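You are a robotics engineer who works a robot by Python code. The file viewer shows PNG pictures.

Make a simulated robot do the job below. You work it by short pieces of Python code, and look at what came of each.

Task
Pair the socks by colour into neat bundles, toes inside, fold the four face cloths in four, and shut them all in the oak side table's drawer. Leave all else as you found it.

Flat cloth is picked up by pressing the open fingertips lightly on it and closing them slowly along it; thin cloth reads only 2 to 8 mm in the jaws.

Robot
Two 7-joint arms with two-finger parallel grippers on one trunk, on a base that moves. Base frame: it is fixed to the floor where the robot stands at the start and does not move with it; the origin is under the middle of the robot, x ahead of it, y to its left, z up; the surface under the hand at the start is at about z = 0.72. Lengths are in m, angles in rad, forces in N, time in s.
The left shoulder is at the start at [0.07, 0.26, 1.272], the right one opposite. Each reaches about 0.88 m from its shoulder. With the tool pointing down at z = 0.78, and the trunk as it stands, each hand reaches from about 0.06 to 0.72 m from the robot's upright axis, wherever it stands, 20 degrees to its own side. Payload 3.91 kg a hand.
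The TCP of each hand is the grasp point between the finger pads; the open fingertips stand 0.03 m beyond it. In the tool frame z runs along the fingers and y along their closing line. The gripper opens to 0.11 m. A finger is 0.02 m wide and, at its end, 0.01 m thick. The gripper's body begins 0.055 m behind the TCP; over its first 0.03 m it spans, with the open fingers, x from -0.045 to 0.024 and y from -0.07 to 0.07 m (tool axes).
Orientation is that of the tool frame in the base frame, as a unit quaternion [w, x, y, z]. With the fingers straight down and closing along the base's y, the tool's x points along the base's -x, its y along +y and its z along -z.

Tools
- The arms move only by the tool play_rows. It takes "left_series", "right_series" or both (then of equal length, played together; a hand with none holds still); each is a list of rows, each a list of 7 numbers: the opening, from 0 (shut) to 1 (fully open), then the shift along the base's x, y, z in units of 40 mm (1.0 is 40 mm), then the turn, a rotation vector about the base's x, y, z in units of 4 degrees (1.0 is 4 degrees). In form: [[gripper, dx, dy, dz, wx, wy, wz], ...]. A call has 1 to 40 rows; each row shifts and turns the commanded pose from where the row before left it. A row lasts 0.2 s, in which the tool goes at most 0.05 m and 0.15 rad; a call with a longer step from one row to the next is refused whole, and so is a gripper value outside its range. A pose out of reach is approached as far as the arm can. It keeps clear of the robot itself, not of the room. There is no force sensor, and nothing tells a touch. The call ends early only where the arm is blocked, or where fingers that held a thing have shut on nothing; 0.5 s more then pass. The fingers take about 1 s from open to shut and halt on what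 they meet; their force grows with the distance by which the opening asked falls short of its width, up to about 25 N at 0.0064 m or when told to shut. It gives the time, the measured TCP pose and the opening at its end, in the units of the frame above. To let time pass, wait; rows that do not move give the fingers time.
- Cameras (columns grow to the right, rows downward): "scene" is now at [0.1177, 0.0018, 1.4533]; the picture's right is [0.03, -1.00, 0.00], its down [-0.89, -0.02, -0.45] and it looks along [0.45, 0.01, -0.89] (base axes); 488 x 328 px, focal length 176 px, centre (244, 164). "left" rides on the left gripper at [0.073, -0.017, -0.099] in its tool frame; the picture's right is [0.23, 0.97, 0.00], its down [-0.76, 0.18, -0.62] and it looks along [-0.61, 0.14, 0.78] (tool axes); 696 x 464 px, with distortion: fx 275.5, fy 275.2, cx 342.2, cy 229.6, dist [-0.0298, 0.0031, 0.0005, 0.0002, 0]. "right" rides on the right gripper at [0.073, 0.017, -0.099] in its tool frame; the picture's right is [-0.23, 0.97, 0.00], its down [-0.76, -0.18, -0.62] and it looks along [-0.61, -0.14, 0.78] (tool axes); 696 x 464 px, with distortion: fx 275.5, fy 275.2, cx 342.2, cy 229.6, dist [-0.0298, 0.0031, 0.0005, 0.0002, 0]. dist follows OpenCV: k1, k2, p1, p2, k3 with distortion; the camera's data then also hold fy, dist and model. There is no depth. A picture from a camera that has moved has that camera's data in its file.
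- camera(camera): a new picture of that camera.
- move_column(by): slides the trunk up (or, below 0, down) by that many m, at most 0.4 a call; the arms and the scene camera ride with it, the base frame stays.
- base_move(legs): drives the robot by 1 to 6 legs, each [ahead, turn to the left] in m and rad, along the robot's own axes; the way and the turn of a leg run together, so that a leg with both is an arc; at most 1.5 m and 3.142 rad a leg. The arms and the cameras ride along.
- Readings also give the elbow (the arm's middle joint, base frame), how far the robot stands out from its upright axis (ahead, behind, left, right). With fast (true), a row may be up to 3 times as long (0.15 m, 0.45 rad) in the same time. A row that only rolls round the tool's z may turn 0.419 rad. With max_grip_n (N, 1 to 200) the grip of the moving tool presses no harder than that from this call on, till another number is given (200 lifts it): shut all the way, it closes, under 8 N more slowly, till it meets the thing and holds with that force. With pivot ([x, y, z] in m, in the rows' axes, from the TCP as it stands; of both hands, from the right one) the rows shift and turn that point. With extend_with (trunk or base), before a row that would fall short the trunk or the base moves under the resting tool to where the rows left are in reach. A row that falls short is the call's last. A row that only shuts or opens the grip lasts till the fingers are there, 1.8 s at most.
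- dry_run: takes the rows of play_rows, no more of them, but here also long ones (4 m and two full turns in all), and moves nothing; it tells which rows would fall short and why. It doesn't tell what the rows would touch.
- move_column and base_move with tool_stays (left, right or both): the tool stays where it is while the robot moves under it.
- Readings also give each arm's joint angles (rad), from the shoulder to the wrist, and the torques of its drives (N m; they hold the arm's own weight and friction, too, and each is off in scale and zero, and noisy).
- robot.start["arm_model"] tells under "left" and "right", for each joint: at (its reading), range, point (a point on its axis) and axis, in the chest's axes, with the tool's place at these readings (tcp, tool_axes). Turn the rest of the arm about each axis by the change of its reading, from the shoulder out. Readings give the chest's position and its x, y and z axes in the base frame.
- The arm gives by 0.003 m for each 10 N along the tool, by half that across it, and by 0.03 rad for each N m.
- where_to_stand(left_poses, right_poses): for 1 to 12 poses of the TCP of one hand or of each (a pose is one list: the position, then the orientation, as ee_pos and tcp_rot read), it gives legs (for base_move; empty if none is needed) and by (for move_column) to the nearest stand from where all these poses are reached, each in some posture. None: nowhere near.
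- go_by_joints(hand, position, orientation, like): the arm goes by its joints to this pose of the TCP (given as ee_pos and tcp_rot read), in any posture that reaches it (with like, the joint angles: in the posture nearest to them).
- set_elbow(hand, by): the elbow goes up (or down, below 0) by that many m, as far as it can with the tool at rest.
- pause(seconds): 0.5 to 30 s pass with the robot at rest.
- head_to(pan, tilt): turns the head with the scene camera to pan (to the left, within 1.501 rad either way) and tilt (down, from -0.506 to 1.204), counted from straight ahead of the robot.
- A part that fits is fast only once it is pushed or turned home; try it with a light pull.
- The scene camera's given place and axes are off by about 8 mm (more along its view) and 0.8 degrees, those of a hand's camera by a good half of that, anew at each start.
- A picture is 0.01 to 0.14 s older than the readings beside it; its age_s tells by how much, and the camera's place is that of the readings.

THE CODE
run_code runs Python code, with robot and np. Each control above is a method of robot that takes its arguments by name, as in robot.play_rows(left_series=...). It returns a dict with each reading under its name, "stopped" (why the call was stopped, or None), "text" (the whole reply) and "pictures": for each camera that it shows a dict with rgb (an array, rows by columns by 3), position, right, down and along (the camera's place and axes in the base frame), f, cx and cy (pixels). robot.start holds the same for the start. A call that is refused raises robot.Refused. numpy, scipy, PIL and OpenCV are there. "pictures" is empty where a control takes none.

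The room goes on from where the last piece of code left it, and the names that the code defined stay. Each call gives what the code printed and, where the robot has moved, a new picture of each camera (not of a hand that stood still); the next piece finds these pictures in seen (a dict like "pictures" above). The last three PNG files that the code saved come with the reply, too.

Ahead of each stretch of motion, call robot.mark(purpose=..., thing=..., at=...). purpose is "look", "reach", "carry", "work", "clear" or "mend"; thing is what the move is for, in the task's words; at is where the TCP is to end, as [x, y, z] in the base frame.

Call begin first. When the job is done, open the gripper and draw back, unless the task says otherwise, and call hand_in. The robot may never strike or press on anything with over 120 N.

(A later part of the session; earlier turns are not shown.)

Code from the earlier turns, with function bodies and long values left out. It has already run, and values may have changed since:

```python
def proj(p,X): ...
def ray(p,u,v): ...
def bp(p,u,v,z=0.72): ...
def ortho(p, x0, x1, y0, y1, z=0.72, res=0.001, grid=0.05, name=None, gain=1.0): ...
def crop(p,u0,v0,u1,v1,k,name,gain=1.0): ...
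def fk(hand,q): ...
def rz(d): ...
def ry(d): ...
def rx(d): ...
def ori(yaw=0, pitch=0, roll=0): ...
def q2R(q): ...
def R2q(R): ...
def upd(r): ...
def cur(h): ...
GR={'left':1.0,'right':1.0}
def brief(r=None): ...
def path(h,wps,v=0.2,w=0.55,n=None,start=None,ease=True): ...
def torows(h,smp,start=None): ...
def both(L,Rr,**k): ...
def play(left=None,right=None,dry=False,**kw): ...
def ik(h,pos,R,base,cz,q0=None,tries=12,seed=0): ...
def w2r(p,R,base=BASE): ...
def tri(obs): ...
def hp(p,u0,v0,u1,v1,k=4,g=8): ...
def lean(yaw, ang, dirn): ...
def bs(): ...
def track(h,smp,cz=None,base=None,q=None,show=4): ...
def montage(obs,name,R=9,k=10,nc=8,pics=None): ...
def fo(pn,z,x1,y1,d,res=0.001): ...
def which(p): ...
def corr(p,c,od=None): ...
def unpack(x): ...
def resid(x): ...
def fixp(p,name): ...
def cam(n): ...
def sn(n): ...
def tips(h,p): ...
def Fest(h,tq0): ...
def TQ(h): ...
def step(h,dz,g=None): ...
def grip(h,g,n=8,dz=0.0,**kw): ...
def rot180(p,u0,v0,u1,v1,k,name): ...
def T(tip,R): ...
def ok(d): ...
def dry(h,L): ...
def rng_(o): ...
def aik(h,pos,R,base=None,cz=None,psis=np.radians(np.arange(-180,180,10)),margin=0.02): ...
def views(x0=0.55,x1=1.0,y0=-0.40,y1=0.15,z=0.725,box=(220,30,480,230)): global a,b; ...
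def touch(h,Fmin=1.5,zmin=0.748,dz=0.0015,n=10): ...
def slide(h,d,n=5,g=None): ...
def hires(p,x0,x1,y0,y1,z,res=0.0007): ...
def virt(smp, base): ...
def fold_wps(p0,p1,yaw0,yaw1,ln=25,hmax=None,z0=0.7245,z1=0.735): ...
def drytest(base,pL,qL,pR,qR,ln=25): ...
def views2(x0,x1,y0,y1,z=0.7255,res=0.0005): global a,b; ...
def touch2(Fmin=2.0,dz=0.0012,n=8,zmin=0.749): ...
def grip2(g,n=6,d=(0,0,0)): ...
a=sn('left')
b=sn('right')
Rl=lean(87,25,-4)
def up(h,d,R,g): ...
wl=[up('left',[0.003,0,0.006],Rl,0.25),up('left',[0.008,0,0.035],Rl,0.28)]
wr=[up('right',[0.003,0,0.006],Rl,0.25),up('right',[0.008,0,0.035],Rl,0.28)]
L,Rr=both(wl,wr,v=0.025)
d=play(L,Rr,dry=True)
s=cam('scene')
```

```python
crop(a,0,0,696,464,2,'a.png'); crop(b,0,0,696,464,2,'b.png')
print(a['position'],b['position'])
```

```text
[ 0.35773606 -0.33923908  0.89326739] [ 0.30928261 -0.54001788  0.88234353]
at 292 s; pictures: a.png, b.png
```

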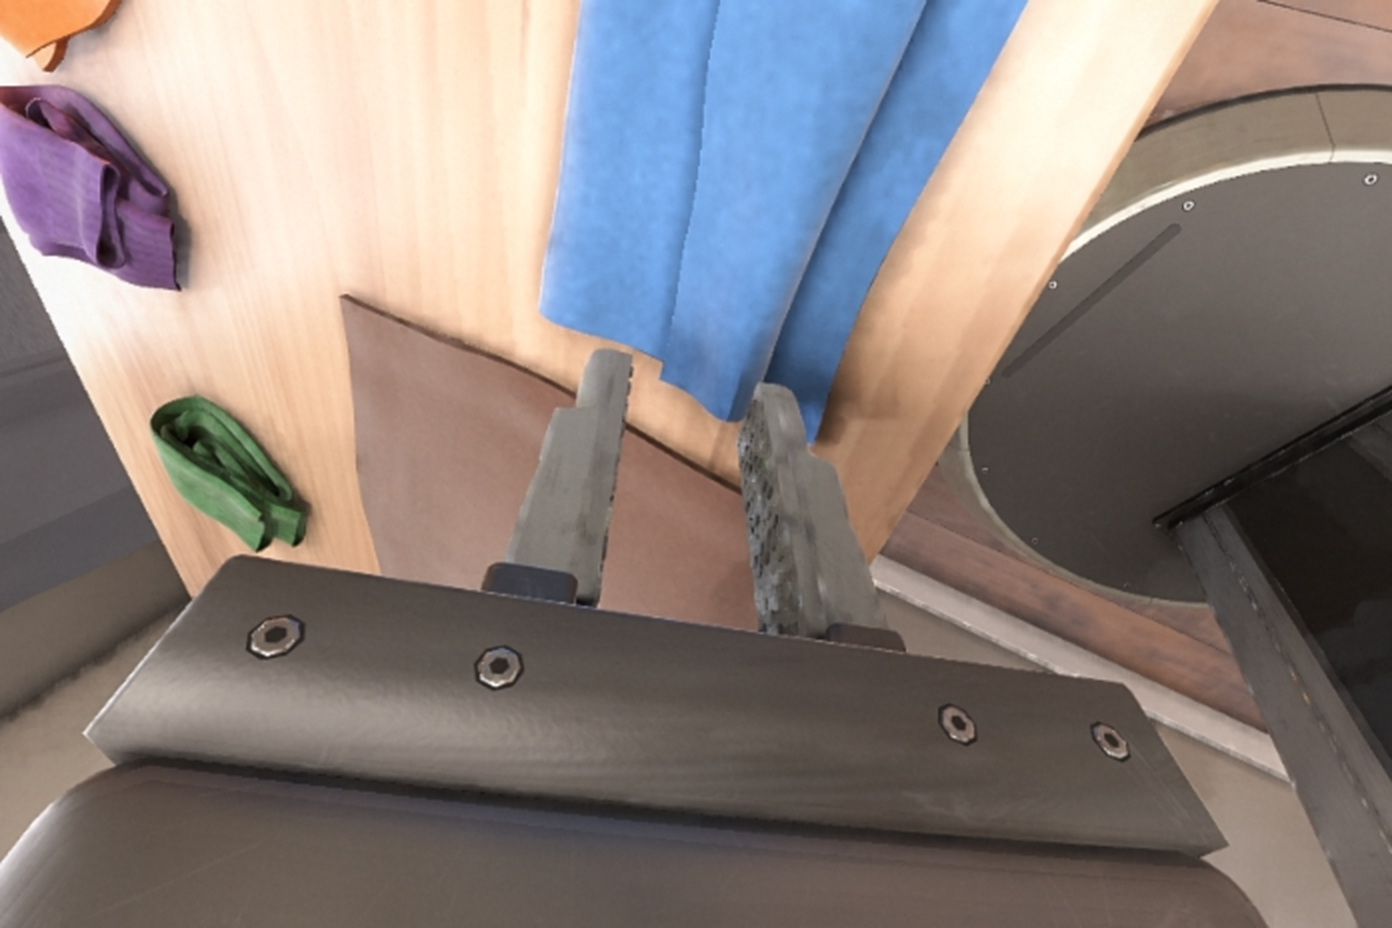

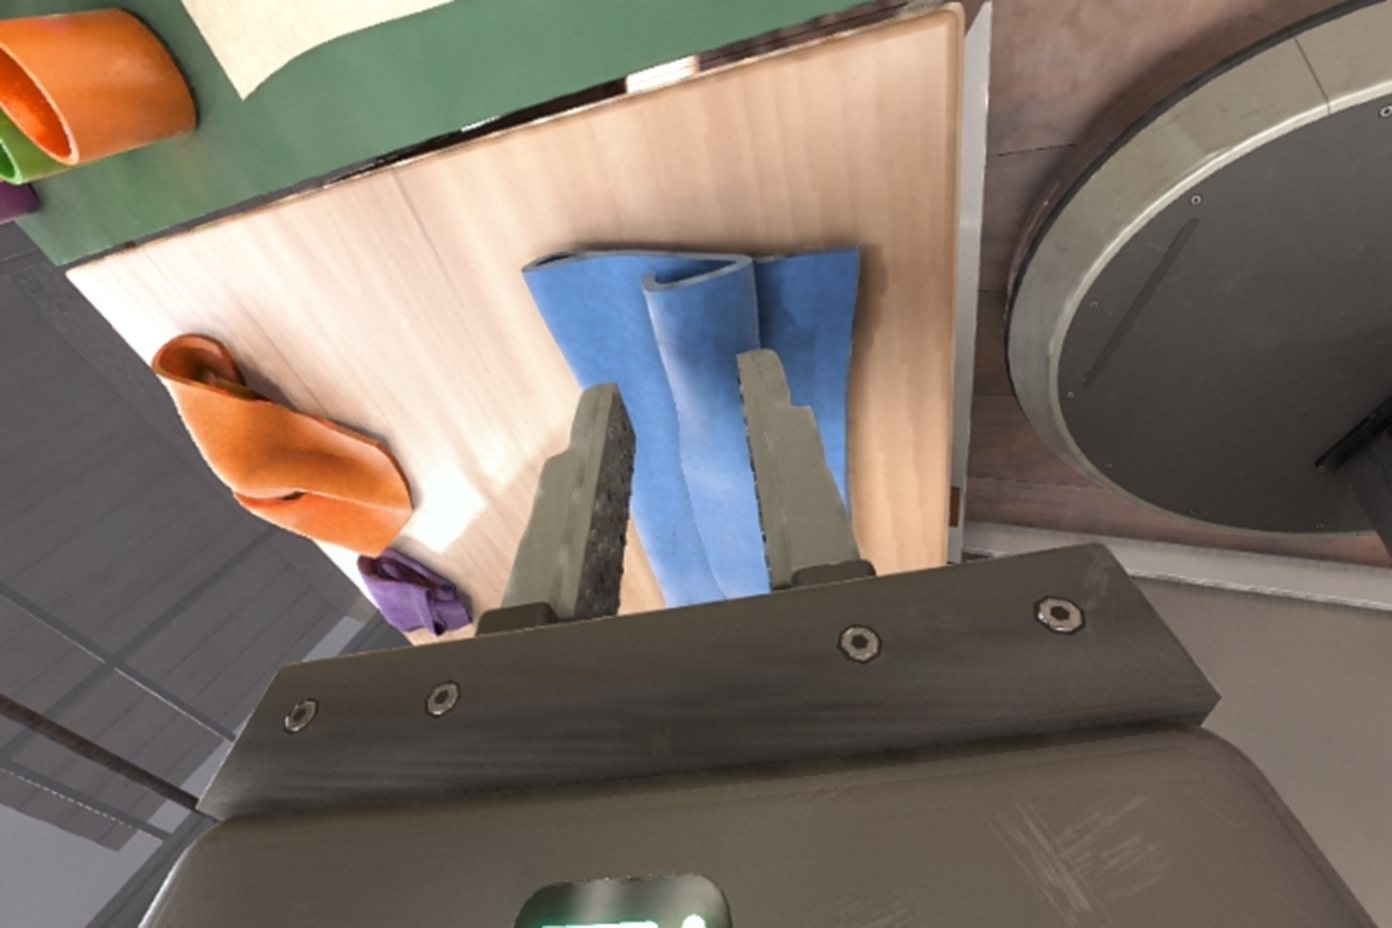

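```python
print(robot.start['arm_model']['left'])
for cz in (1.2485,1.32,1.38):
  for yaw in (87,45,-3):
    for ln in (0,-10):
        out=[]
        for h,y in (('left',-0.285),('right',-0.45)):
            for x in (0.44,0.34):
                R=lean(yaw,ln,-3)
                k=[k for k in rng_(aik(h,T([x,y,0.729],R),R,None,cz))]
                out.append((min(k),max(k),len(k)) if k else None)
        print(cz,yaw,ln,out)
```

```text
{'at': [-0.25517, 0.06213, -0.15935, 2.05931, 0.08535, -1.79874, 0.08692], 'range': [[-1.15192, 2.96706], [-0.40143, 2.56563], [-2.56563, 2.56563], [0.03491, 2.51327], [-1.46608, 1.46608], [-2.00713, 2.00713], [-3.00197, 3.00197]], 'point': [[0.0698, 0.1878, 0.0001], [0.0698, 0.2601, 0.0001], [0.0412, 0.2672, -0.1095], [0.0041, 0.2787, -0.3734], [0.2338, 0.2389, -0.3514], [0.309, 0.2324, -0.3339], [0.309, 0.2324, -0.3889]], 'axis': [[0.0, -1.0, 0.0], [0.9676, 0.0, -0.2523], [0.2519, -0.0621, 0.9658], [-0.169, -0.9854, -0.0193], [-0.2248, 0.0195, 0.9742], [-0.0865, -0.9962, -0.0001], [0.0003, -0.0001, 1.0]], 'slides': [False, False, False, False, False, False, False], 'tcp': [0.309, 0.2324, -0.5239], 'tool_axes': [[-1.0, -0.0003, 0.0003], [-0.0003, 1.0, 0.0001], [-0.0003, 0.0001, -1.0]]}
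1.2485 87 0 [(-10, 140, 12), (-10, 130, 10), (-30, 140, 14), (-30, 130, 12)]
1.2485 87 -10 [(-20, 140, 11), (-20, 130, 8), (-10, 140, 9), (90, 130, 5)]
1.2485 45 0 [(-20, 140, 13), (-20, 130, 11), (-30, 140, 14), (-30, 130, 12)]
1.2485 45 -10 [(-20, 140, 11), (-20, 130, 8), (-10, 140, 9), (90, 130, 5)]
1.2485 -3 0 [(-20, 140, 11), (-20, 130, 11), (-30, 140, 14), (-30, 130, 12)]
1.2485 -3 -10 [(-20, 140, 7), (-20, 130, 8), (-10, 140, 9), (90, 130, 5)]
1.32 87 0 [(-10, 130, 14), (-10, 130, 11), (-10, 130, 13), (-20, 130, 12)]
1.32 87 -10 [(-10, 130, 10), (-30, 130, 12), (0, 130, 9), (-20, 130, 11)]
1.32 45 0 [(-10, 130, 12), (-10, 130, 11), (-10, 130, 13), (-20, 130, 12)]
1.32 45 -10 [(-10, 130, 10), (-30, 130, 12), (0, 130, 9), (-20, 130, 11)]
1.32 -3 0 [(-10, 130, 11), (-10, 130, 8), (-10, 130, 13), (-20, 130, 12)]
1.32 -3 -10 [(-10, 130, 7), (-30, 130, 8), (0, 130, 9), (-20, 130, 11)]
1.38 87 0 [(-20, 130, 14), (-20, 120, 14), (-30, 130, 16), (-20, 130, 15)]
1.38 87 -10 [(-10, 130, 14), (-20, 120, 14), (-30, 130, 16), (-10, 130, 12)]
1.38 45 0 [(-20, 130, 13), (-20, 120, 12), (-30, 130, 16), (-30, 130, 16)]
1.38 45 -10 [(-10, 130, 13), (-20, 120, 12), (-30, 130, 16), (-10, 130, 12)]
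1.38 -3 0 [(-20, 130, 12), (-20, 120, 11), (-30, 130, 16), (-30, 130, 16)]
1.38 -3 -10 [(-10, 110, 13), (-20, 120, 11), (-30, 130, 16), (-10, 130, 12)]
at 292 s; pictures: none, as the robot has not moved
```

```python
for cz in (1.2485,1.32):
  for h,y in (('left',-0.285),('right',-0.45)):
    for x in (0.44,0.34):
        R=ori(-3); o=aik(h,T([x,y,0.729],R),R,None,cz)
        print(cz,h,x,[(p,round(q[4],2),round(q[5],2),round(E[2],2)) for p,q,E in o if p<=100][:12])
def sweep_wps(y0,y1,x0,x1,R,g):
    return [(np.array([x0,y0,0.80]),R,g),(np.array([x0,y0,0.7595]),R,g),(np.array([x1,y1,0.7595]),R,g)]
R=ori(-3)
L,Rr=both(sweep_wps(-0.29,-0.287,0.445,0.335,R,0.5),sweep_wps(-0.447,-0.444,0.44,0.325,R,0.5))
d=play(L,Rr,dry=True)
R=ori(87)
L,Rr=both(sweep_wps(-0.28,-0.275,0.445,0.335,R,0.0),sweep_wps(-0.465,-0.46,0.44,0.325,R,0.0))
d=play(L,Rr,dry=True)
# hem measurements
for nm,p,pts in (('L',a,[(661,378),(725,421),(700,200),(718,0),(770,350),(925,0),(541,315),(812,441)]),('R',b,[(645,285),(752,262),(680,430),(715,580),(760,345),(523,270),(858,248)])):
    for u,v in pts: print(nm,u,v,[bp(p,u/2,v/2,z)[:2].round(3) for z in (0.725,0.732,0.74)])
```

```text
1.2485 left 0.44 [(-20, np.float64(-0.91), np.float64(-1.91), np.float64(0.91)), (-10, np.float64(-0.47), np.float64(-1.86), np.float64(0.9)), (0, np.float64(-0.0), np.float64(-1.85), np.float64(0.89)), (10, np.float64(0.47), np.float64(-1.86), np.float64(0.9)), (20, np.float64(0.91), np.float64(-1.91), np.float64(0.91)), (30, np.float64(1.28), np.float64(-1.98), np.float64(0.92)), (100, np.float64(-1.15), np.float64(-0.26), np.float64(1.12))]
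1.2485 left 0.34 [(-20, np.float64(-0.73), np.float64(-1.94), np.float64(0.89)), (-10, np.float64(-0.37), np.float64(-1.91), np.float64(0.88)), (0, np.float64(0.0), np.float64(-1.9), np.float64(0.88)), (10, np.float64(0.37), np.float64(-1.91), np.float64(0.88)), (20, np.float64(0.73), np.float64(-1.94), np.float64(0.89)), (80, np.float64(-1.44), np.float64(-0.52), np.float64(1.06)), (90, np.float64(-1.3), np.float64(-0.43), np.float64(1.09)), (100, np.float64(-1.17), np.float64(-0.36), np.float64(1.12))]
1.2485 right 0.44 [(-30, np.float64(-1.27), np.float64(-1.98), np.float64(0.92)), (-20, np.float64(-0.9), np.float64(-1.91), np.float64(0.91)), (-10, np.float64(-0.46), np.float64(-1.87), np.float64(0.9)), (0, np.float64(0.0), np.float64(-1.85), np.float64(0.89)), (10, np.float64(0.46), np.float64(-1.87), np.float64(0.9)), (20, np.float64(0.9), np.float64(-1.91), np.float64(0.91)), (30, np.float64(1.27), np.float64(-1.98), np.float64(0.92)), (80, np.float64(-1.39), np.float64(-0.46), np.float64(1.07)), (90, np.float64(-1.27), np.float64(-0.36), np.float64(1.1)), (100, np.float64(-1.15), np.float64(-0.26), np.float64(1.12))]
1.2485 right 0.34 [(-30, np.float64(-0.91), np.float64(-1.98), np.float64(0.89)), (-20, np.float64(-0.62), np.float64(-1.95), np.float64(0.88)), (-10, np.float64(-0.32), np.float64(-1.93), np.float64(0.87)), (0, np.float64(-0.0), np.float64(-1.92), np.float64(0.87)), (10, np.float64(0.32), np.float64(-1.93), np.float64(0.87)), (20, np.float64(0.62), np.float64(-1.95), np.float64(0.88)), (30, np.float64(0.91), np.float64(-1.98), np.float64(0.89)), (90, np.float64(-1.34), np.float64(-0.51), np.float64(1.08)), (100, np.float64(-1.19), np.float64(-0.45), np.float64(1.11))]
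1.32 left 0.44 [(-10, np.float64(1.39), np.float64(-1.44), np.float64(1.0)), (0, np.float64(0.0), np.float64(-1.63), np.float64(0.96)), (10, np.float64(-1.39), np.float64(-1.44), np.float64(1.0)), (20, np.float64(-1.44), np.float64(-1.3), np.float64(1.01)), (40, np.float64(-1.43), np.float64(-1.02), np.float64(1.03)), (50, np.float64(-1.39), np.float64(-0.88), np.float64(1.05)), (60, np.float64(-1.34), np.float64(-0.75), np.float64(1.07)), (70, np.float64(-1.28), np.float64(-0.62), np.float64(1.08)), (80, np.float64(-1.21), np.float64(-0.5), np.float64(1.1))]
1.32 left 0.34 [(-10, np.float64(-1.13), np.float64(-1.7), np.float64(0.96)), (0, np.float64(-0.0), np.float64(-1.67), np.float64(0.95)), (10, np.float64(1.13), np.float64(-1.7), np.float64(0.96)), (90, np.float64(-1.14), np.float64(-0.48), np.float64(1.12)), (100, np.float64(-1.04), np.float64(-0.4), np.float64(1.14))]
1.32 right 0.44 [(-10, np.float64(1.4), np.float64(-1.44), np.float64(1.0)), (0, np.float64(-0.0), np.float64(-1.63), np.float64(0.96)), (10, np.float64(-1.4), np.float64(-1.44), np.float64(1.0)), (40, np.float64(-1.43), np.float64(-1.02), np.float64(1.03)), (50, np.float64(-1.39), np.float64(-0.88), np.float64(1.05)), (60, np.float64(-1.34), np.float64(-0.75), np.float64(1.07)), (70, np.float64(-1.28), np.float64(-0.62), np.float64(1.08)), (80, np.float64(-1.21), np.float64(-0.5), np.float64(1.1)), (90, np.float64(-1.12), np.float64(-0.39), np.float64(1.13)), (100, np.float64(-1.03), np.float64(-0.28), np.float64(1.15))]
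1.32 right 0.34 [(-20, np.float64(-1.35), np.float64(-1.78), np.float64(0.95)), (-10, np.float64(-0.77), np.float64(-1.72), np.float64(0.94)), (0, np.float64(-0.0), np.float64(-1.69), np.float64(0.94)), (10, np.float64(0.77), np.float64(-1.72), np.float64(0.94)), (20, np.float64(1.35), np.float64(-1.78), np.float64(0.95)), (70, np.float64(-1.39), np.float64(-0.75), np.float64(1.06)), (80, np.float64(-1.28), np.float64(-0.66), np.float64(1.08)), (90, np.float64(-1.17), np.float64(-0.58), np.float64(1.11)), (100, np.float64(-1.05), np.float64(-0.5), np.float64(1.13))]
dry: [23, 23] every row is in reach
dry: [10, 10] every row is in reach
L 661 378 [array([ 0.424, -0.242]), array([ 0.421, -0.246]), array([ 0.418, -0.251])]
L 725 421 [array([ 0.396, -0.235]), array([ 0.395, -0.239]), array([ 0.393, -0.244])]
L 700 200 [array([ 0.422, -0.305]), array([ 0.42 , -0.306]), array([ 0.417, -0.308])]
L 718 0 [array([ 0.428, -0.352]), array([ 0.425, -0.352]), array([ 0.422, -0.351])]
L 770 350 [array([ 0.388, -0.267]), array([ 0.387, -0.27 ]), array([ 0.386, -0.273])]
L 925 0 [array([ 0.378, -0.36 ]), array([ 0.377, -0.359]), array([ 0.376, -0.358])]
L 541 315 [array([ 0.478, -0.248]), array([ 0.473, -0.252]), array([ 0.467, -0.256])]
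L 812 441 [array([ 0.365, -0.241]), array([ 0.364, -0.245]), array([ 0.364, -0.25 ])]
R 645 285 [array([ 0.418, -0.481]), array([ 0.413, -0.483]), array([ 0.407, -0.486])]
R 752 262 [array([ 0.377, -0.484]), array([ 0.374, -0.486]), array([ 0.371, -0.489])]
R 680 430 [array([ 0.424, -0.417]), array([ 0.419, -0.423]), array([ 0.413, -0.429])]
R 715 580 [array([ 0.435, -0.317]), array([ 0.43 , -0.327]), array([ 0.423, -0.338])]
R 760 345 [array([ 0.381, -0.455]), array([ 0.377, -0.459]), array([ 0.374, -0.463])]
R 523 270 [array([ 0.469, -0.492]), array([ 0.462, -0.494]), array([ 0.454, -0.497])]
R 858 248 [array([ 0.345, -0.484]), array([ 0.344, -0.486]), array([ 0.342, -0.489])]
at 292 s; pictures: scene
```

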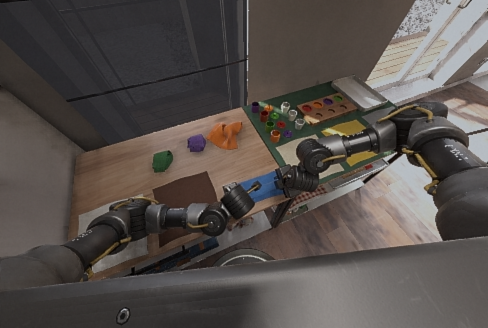

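```python
R=ori(87)
robot.mark(purpose='mend',thing='turned-back hem of the blue face cloth',at=[0.405,-0.28,0.7595])
L,Rr=both([([0.436,-0.282,0.788],R,0.0),([0.440,-0.282,0.7595],R,0.0)],[([0.433,-0.458,0.788],R,0.0),([0.437,-0.458,0.7595],R,0.0)],v=0.1,w=0.45)
def fixg(S): return [(p,Q,g if g>0.125 else 0.0) for p,Q,g in S]
d=play(fixg(L),fixg(Rr),dry=True)
if ok(d):
    play(fixg(L),fixg(Rr)); brief()
    a=cam('left'); b=cam('right'); crop(a,200,0,560,300,3,'a.png'); crop(b,200,40,560,340,3,'b.png')
```

```text
dry: [8, 8] every row is in reach
left err mm [-1.2  0.   0.2] deg 0.29
right err mm [ 0.  -0.1  1. ] deg 0.29
t 293.9 stopped None base [0.0226, -0.1591, -0.334] chest z 1.2486
left [0.4388, -0.282, 0.7597] z [ 0.     0.003 -1.   ] y [-0.998  0.057  0.   ] gap 0.0 
   q [0.344, -0.066, -0.887, 1.536, 0.759, -1.895, 1.984] tq [12.62, -7.13, 1.65, 6.15, 0.06, 0.1, -0.06] elb [0.294, -0.03, 0.901]
right [0.437, -0.4581, 0.7605] z [ 0.     0.003 -1.   ] y [-0.999  0.048  0.   ] gap 0.0 
   q [1.265, 0.305, -1.888, 1.477, -1.133, -0.25, 0.876] tq [18.33, 2.7, 7.28, 2.43, 0.13, -0.51, -0.02] elb [0.305, -0.623, 1.128]
at 294 s; pictures: scene, right, left, a.png, b.png
```

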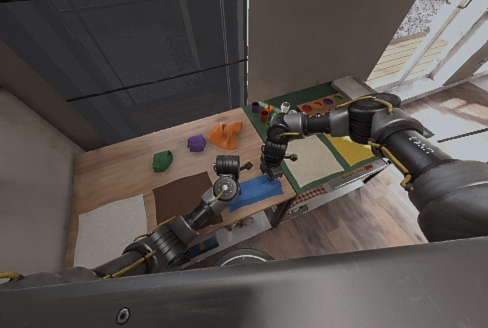

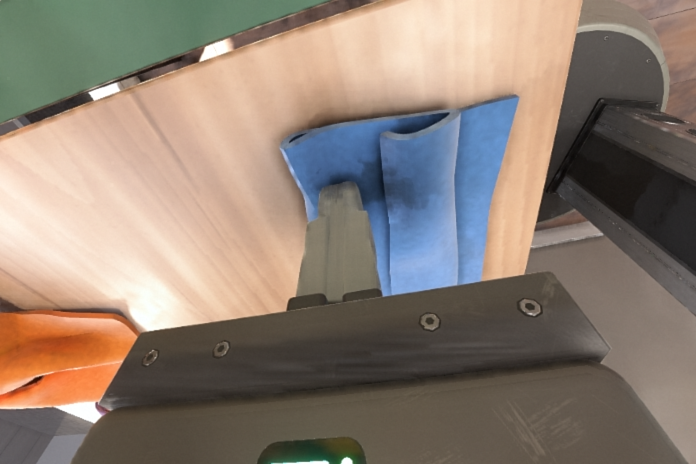

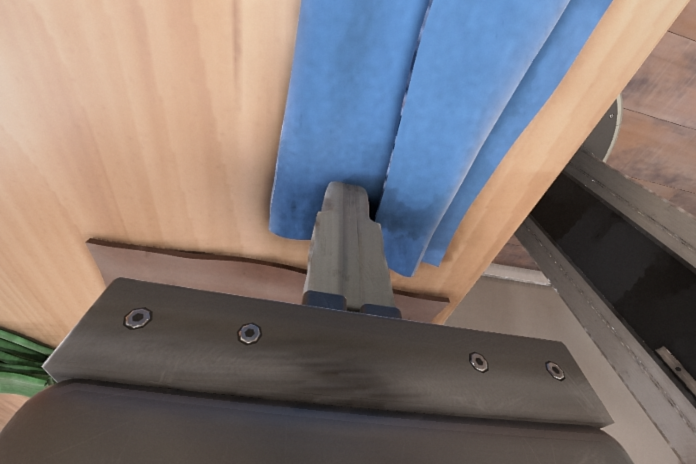

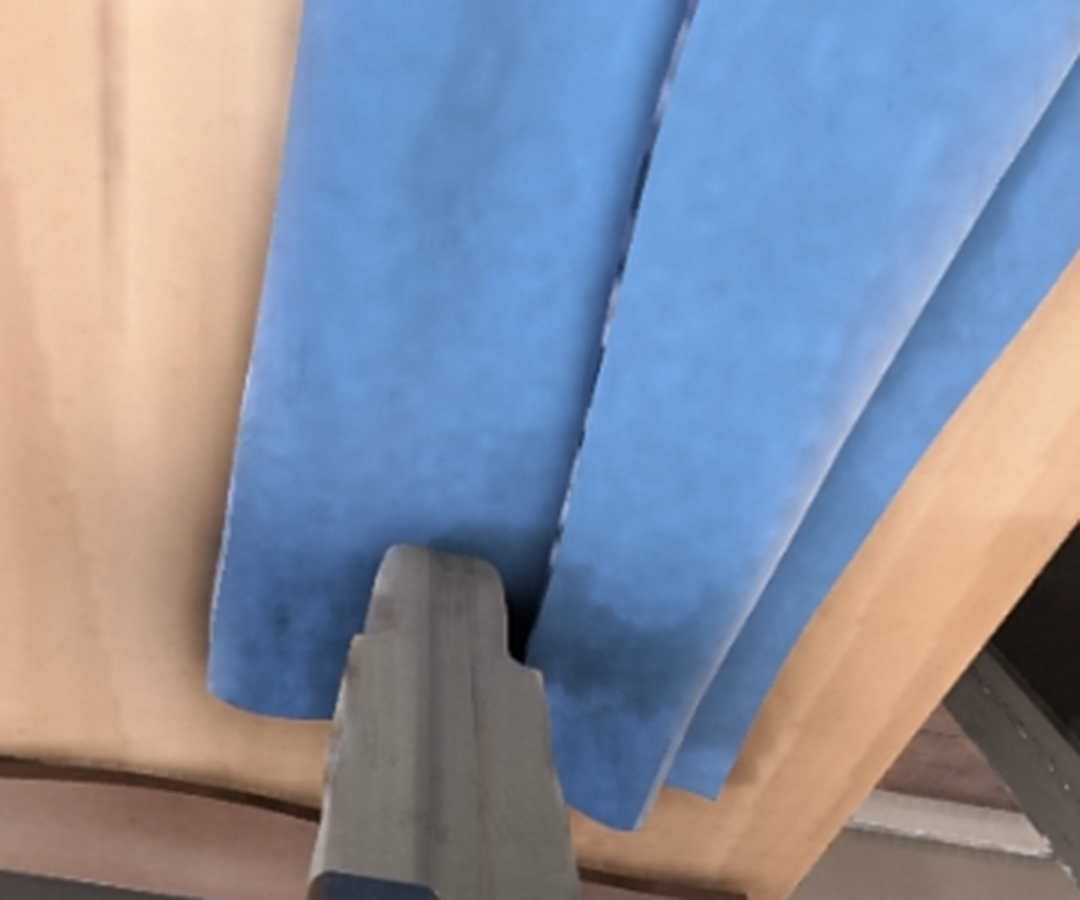

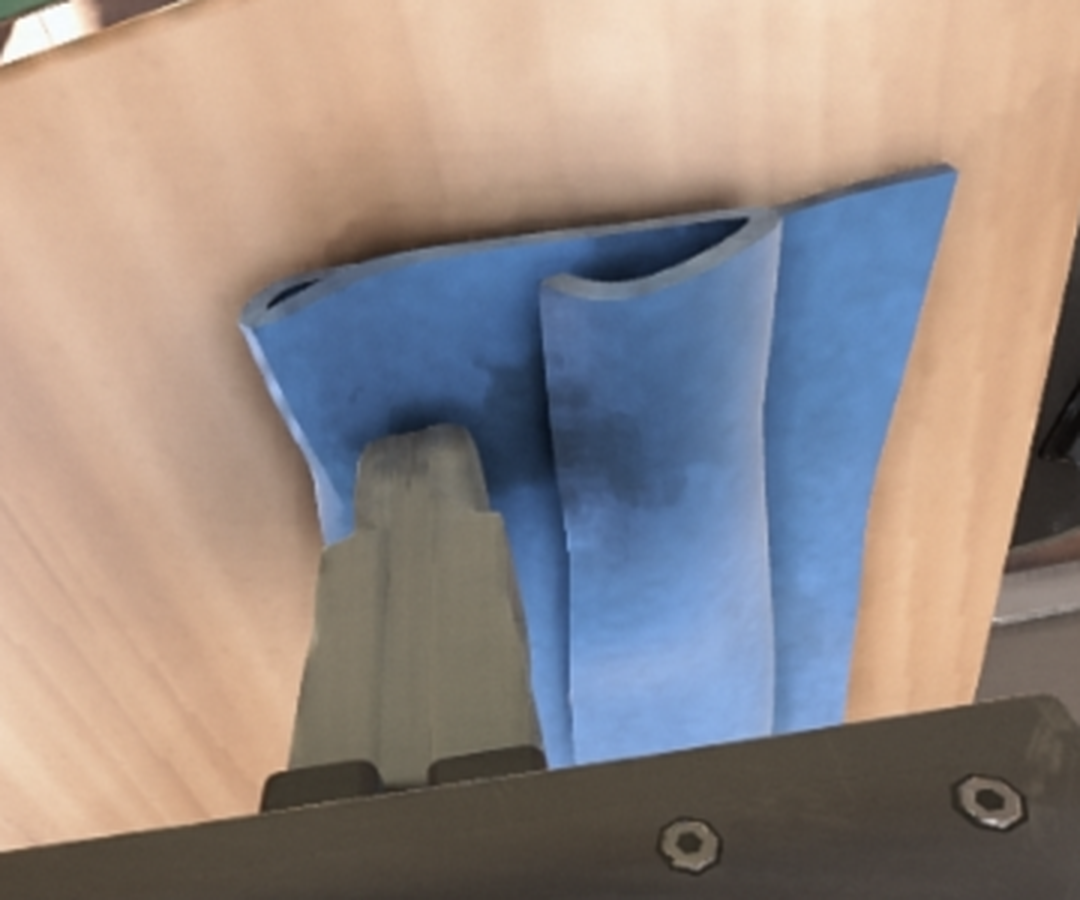

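```python
robot.mark(purpose='mend',thing='turned-back hem of the blue face cloth',at=[0.40,-0.28,0.7615])
L,Rr=both([([0.436,-0.282,0.7615],R,0.0),([0.402,-0.280,0.7615],R,0.0)],[([0.434,-0.458,0.7625],R,0.0),([0.394,-0.456,0.7625],R,0.0)],v=0.04)
play(L,Rr); brief()
a=cam('left'); b=cam('right'); crop(a,200,0,560,300,3,'a.png'); crop(b,200,40,560,340,3,'b.png')
```

```text
left err mm [ 0.3 -0.3 -0.6] deg 0.34
right err mm [-0.5 -0.7 -0.8] deg 0.24
t 295.6 stopped None base [0.0226, -0.1591, -0.334] chest z 1.2478
left [0.4023, -0.2803, 0.7609] z [ 0.003  0.003 -1.   ] y [-0.999  0.048 -0.003] gap 0.0 
   q [0.321, -0.028, -1.002, 1.63, 0.778, -1.93, 2.093] tq [11.98, -7.19, 2.3, 6.69, 0.08, -0.05, -0.04] elb [0.289, -0.015, 0.895]
right [0.3935, -0.4567, 0.7617] z [ 0.  0. -1.] y [-0.998  0.057  0.   ] gap 0.0 
   q [1.258, 0.368, -1.911, 1.663, -1.143, -0.33, 0.995] tq [17.51, 2.17, 8.01, 3.06, 0.09, -0.24, -0.07] elb [0.291, -0.643, 1.127]
at 296 s; pictures: scene, right, left, a.png, b.png
```

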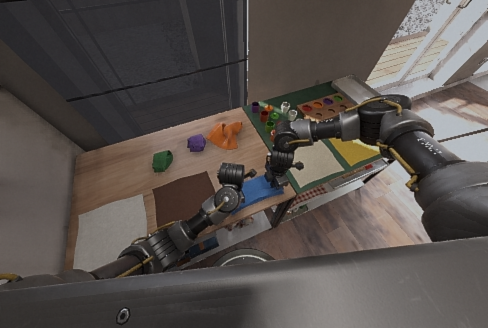

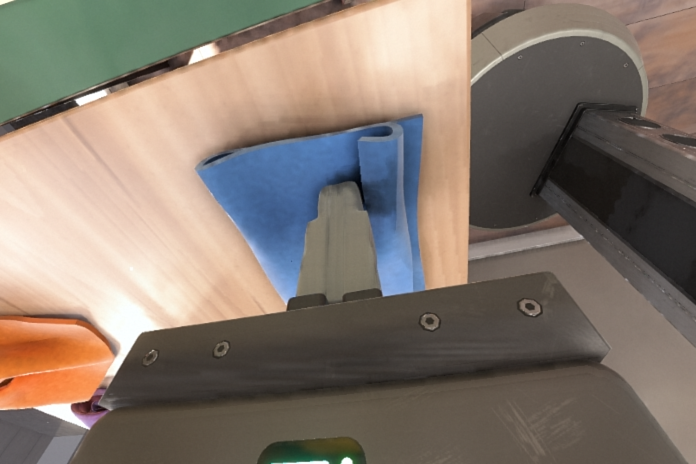

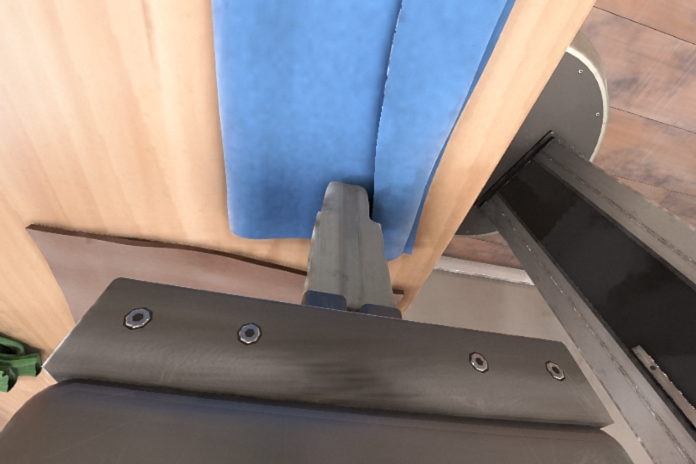

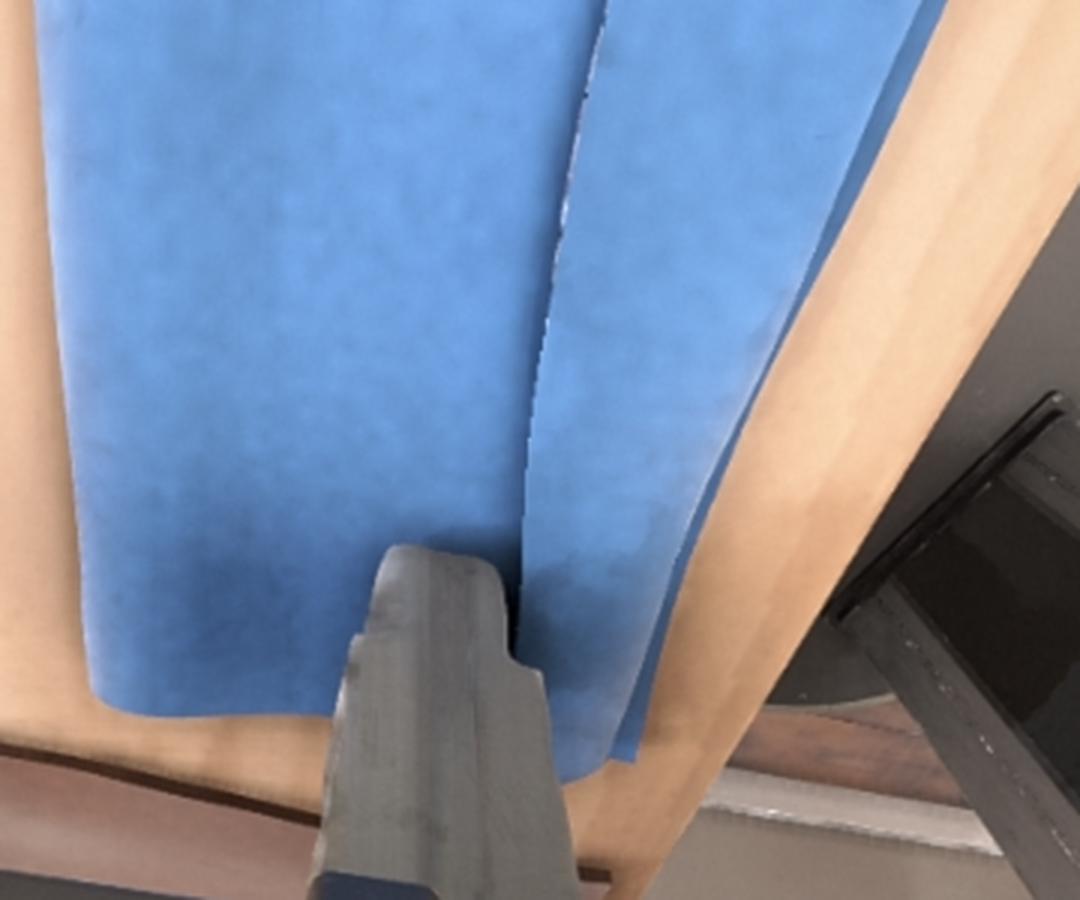

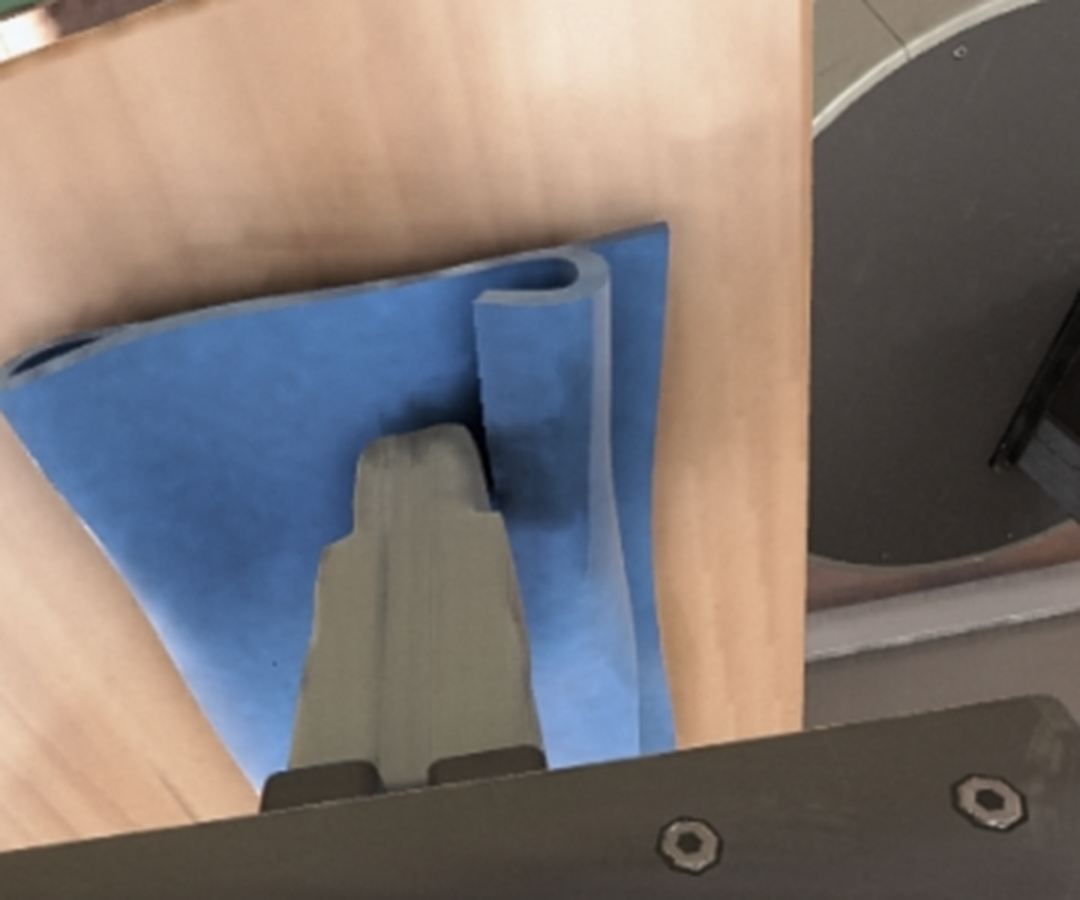

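```python
robot.mark(purpose='mend',thing='turned-back hem of the blue face cloth',at=[0.335,-0.277,0.7615])
L,Rr=both([([0.338,-0.277,0.7612],R,0.0)],[([0.325,-0.453,0.7615],R,0.0)],v=0.05)
d=play(L,Rr,dry=True)
if ok(d):
    play(L,Rr); brief()
    a=cam('left'); b=cam('right'); crop(a,150,0,510,300,3,'a.png'); crop(b,100,40,460,340,3,'b.png')
```

```text
dry: [9, 9] every row is in reach
left err mm [ 0.   0.3 -0.2] deg 0.41
right err mm [-0.2  0.2 -0.5] deg 0.08
t 297.8 stopped None base [0.0226, -0.1591, -0.334] chest z 1.2479
left [0.338, -0.2767, 0.761] z [-0.    -0.006 -1.   ] y [-0.999  0.048 -0.   ] gap 0.0 
   q [0.298, 0.021, -1.199, 1.756, 0.827, -1.962, 2.255] tq [9.85, -7.83, 2.54, 5.99, -0.03, -0.06, -0.06] elb [0.282, 0.004, 0.889]
right [0.3248, -0.4528, 0.761] z [ 0.  0. -1.] y [-0.999  0.054  0.   ] gap 0.0 
   q [1.215, 0.445, -1.932, 1.902, -1.176, -0.468, 1.141] tq [15.94, 2.39, 7.52, 3.94, -0.03, -0.19, -0.11] elb [0.268, -0.664, 1.114]
at 298 s; pictures: scene, right, left, a.png, b.png
```

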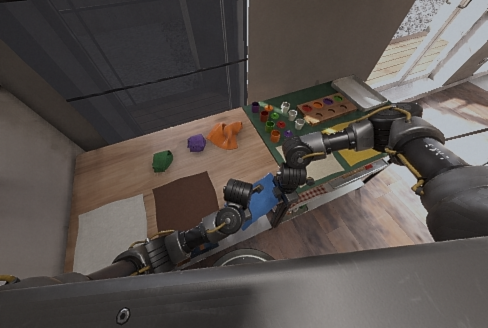

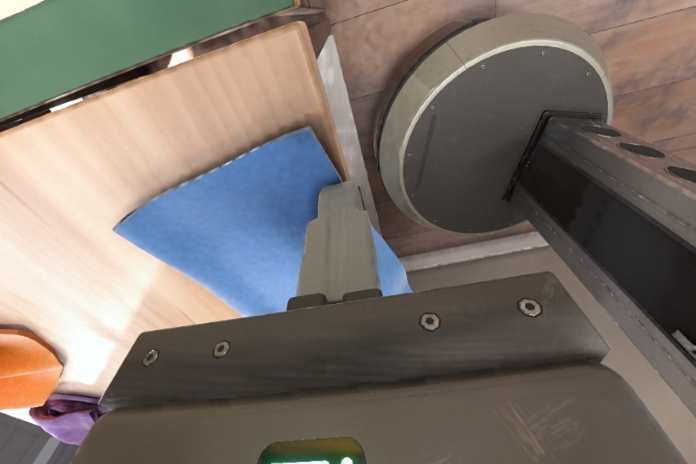

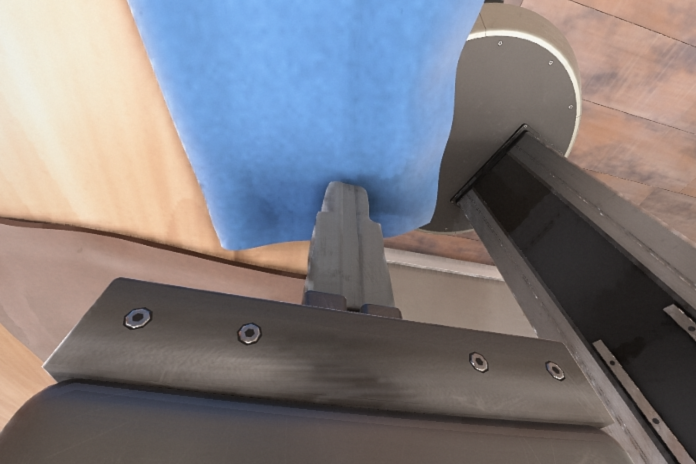

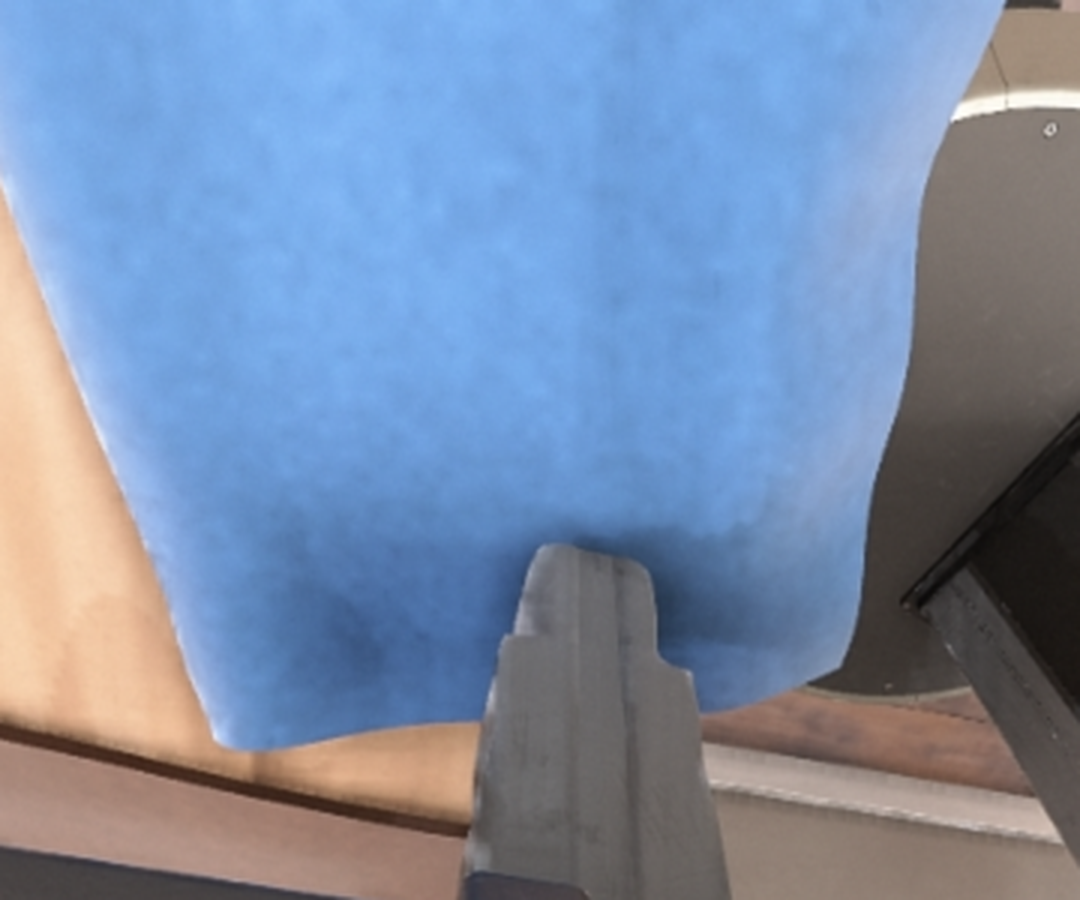

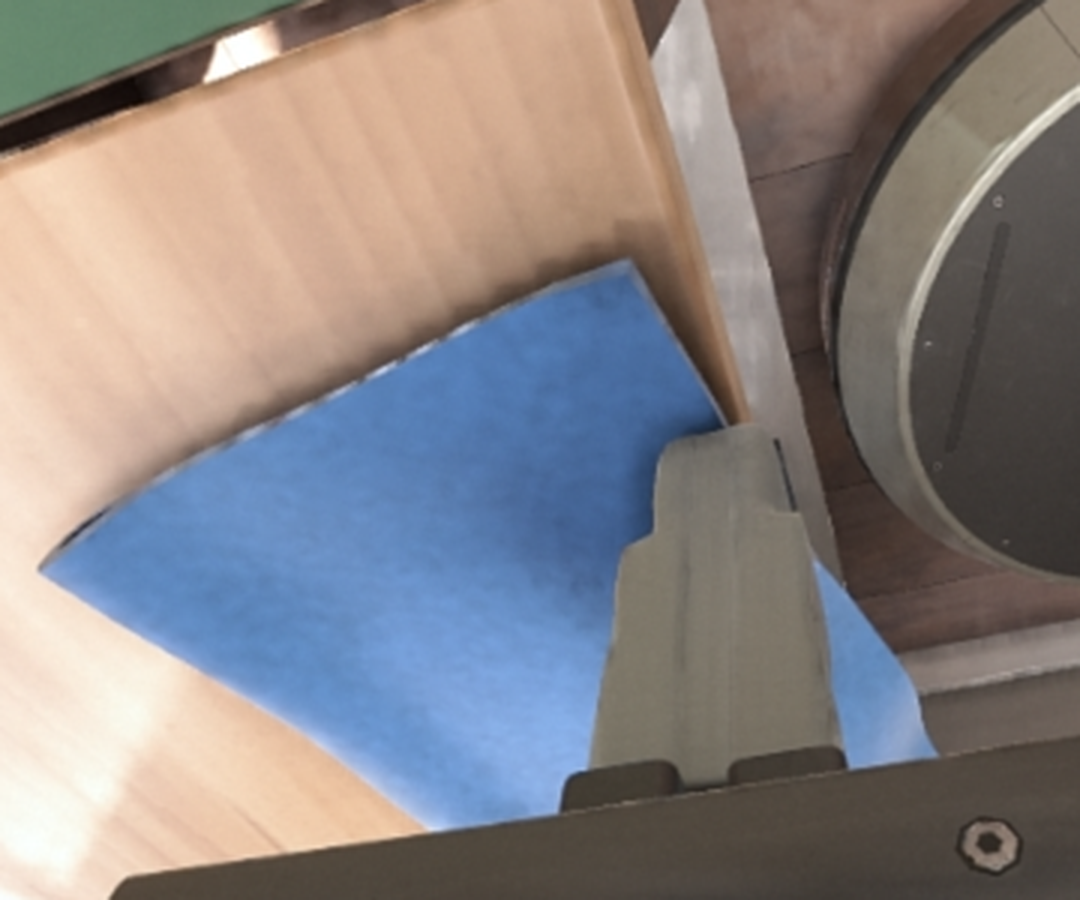

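```python
views2(0.24,0.54,-0.56,-0.18,0.729,0.0005)
s=cam('scene'); crop(s,190,140,330,260,7,'c.png',1.5)
```

```text
at 298 s; pictures: a.png, b.png, c.png
```

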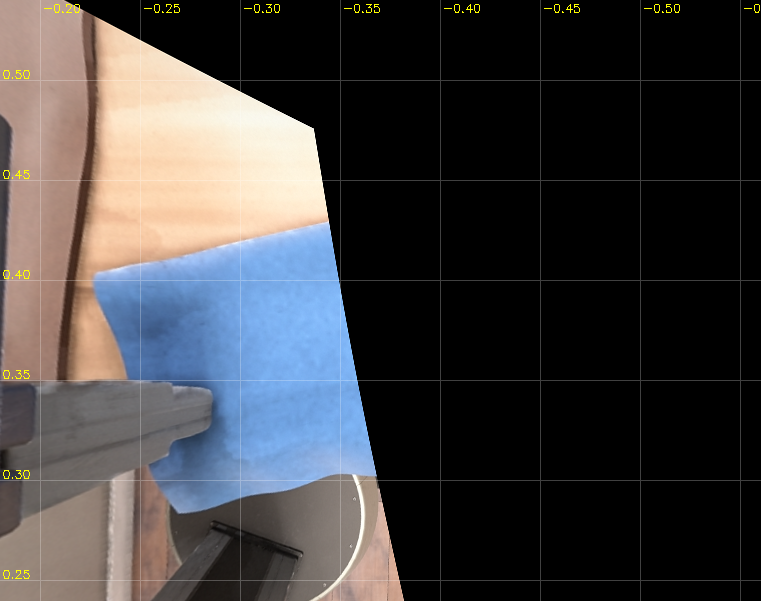

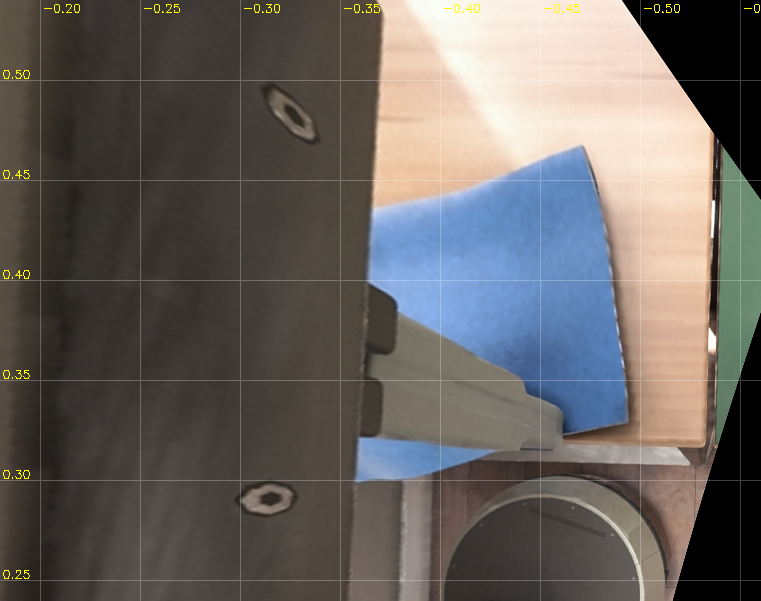

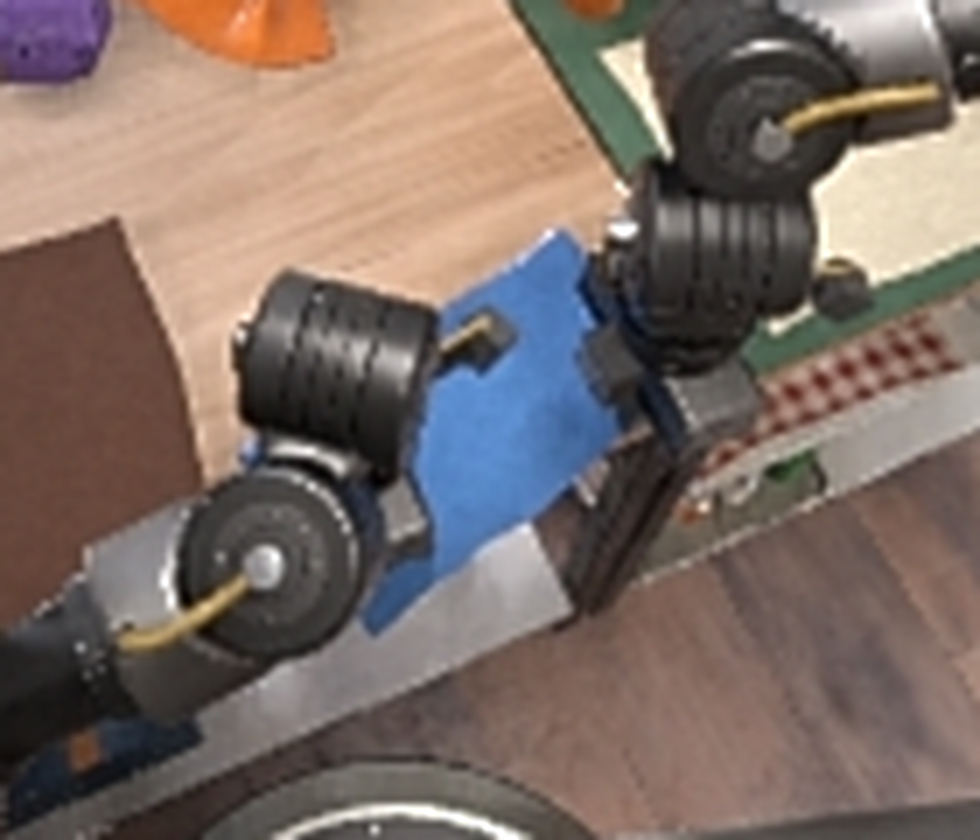

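```python
robot.mark(purpose='mend',thing='blue face cloth overhanging the table edge',at=[0.405,-0.283,0.7603])
L,Rr=both([([0.341,-0.277,0.7603],R,0.0),([0.408,-0.283,0.7603],R,0.0)],[([0.328,-0.453,0.785],R,0.0),([0.38,-0.44,0.84],R,0.32)],v=0.06)
Rr=fixg(Rr)
d=play(L,Rr,dry=True)
if ok(d):
    play(L,Rr); brief()
    views2(0.28,0.56,-0.56,-0.18,0.729,0.0005)
```

```text
dry: [11, 11] every row is in reach
left err mm [ 0.1 -0.1  0.1] deg 0.33
right err mm [0.1 0.5 0.5] deg 0.35
t 300.8 stopped None base [0.0226, -0.1591, -0.334] chest z 1.2474
left [0.4081, -0.2831, 0.7604] z [ 0.003  0.003 -1.   ] y [-0.998  0.057 -0.003] gap 0.0 
   q [0.333, -0.038, -0.997, 1.604, 0.803, -1.929, 2.053] tq [12.68, -6.73, 2.07, 6.66, 0.01, 0.12, -0.03] elb [0.292, -0.02, 0.897]
right [0.3801, -0.4395, 0.8405] z [-0.004  0.002 -1.   ] y [-0.999  0.048  0.004] gap 0.0362 
   q [1.435, 0.363, -1.92, 1.909, -1.232, -0.246, 1.241] tq [18.39, 2.49, 8.15, 2.99, 0.03, -0.39, -0.02] elb [0.307, -0.646, 1.188]
at 301 s; pictures: scene, right, left, a.png, b.png
```

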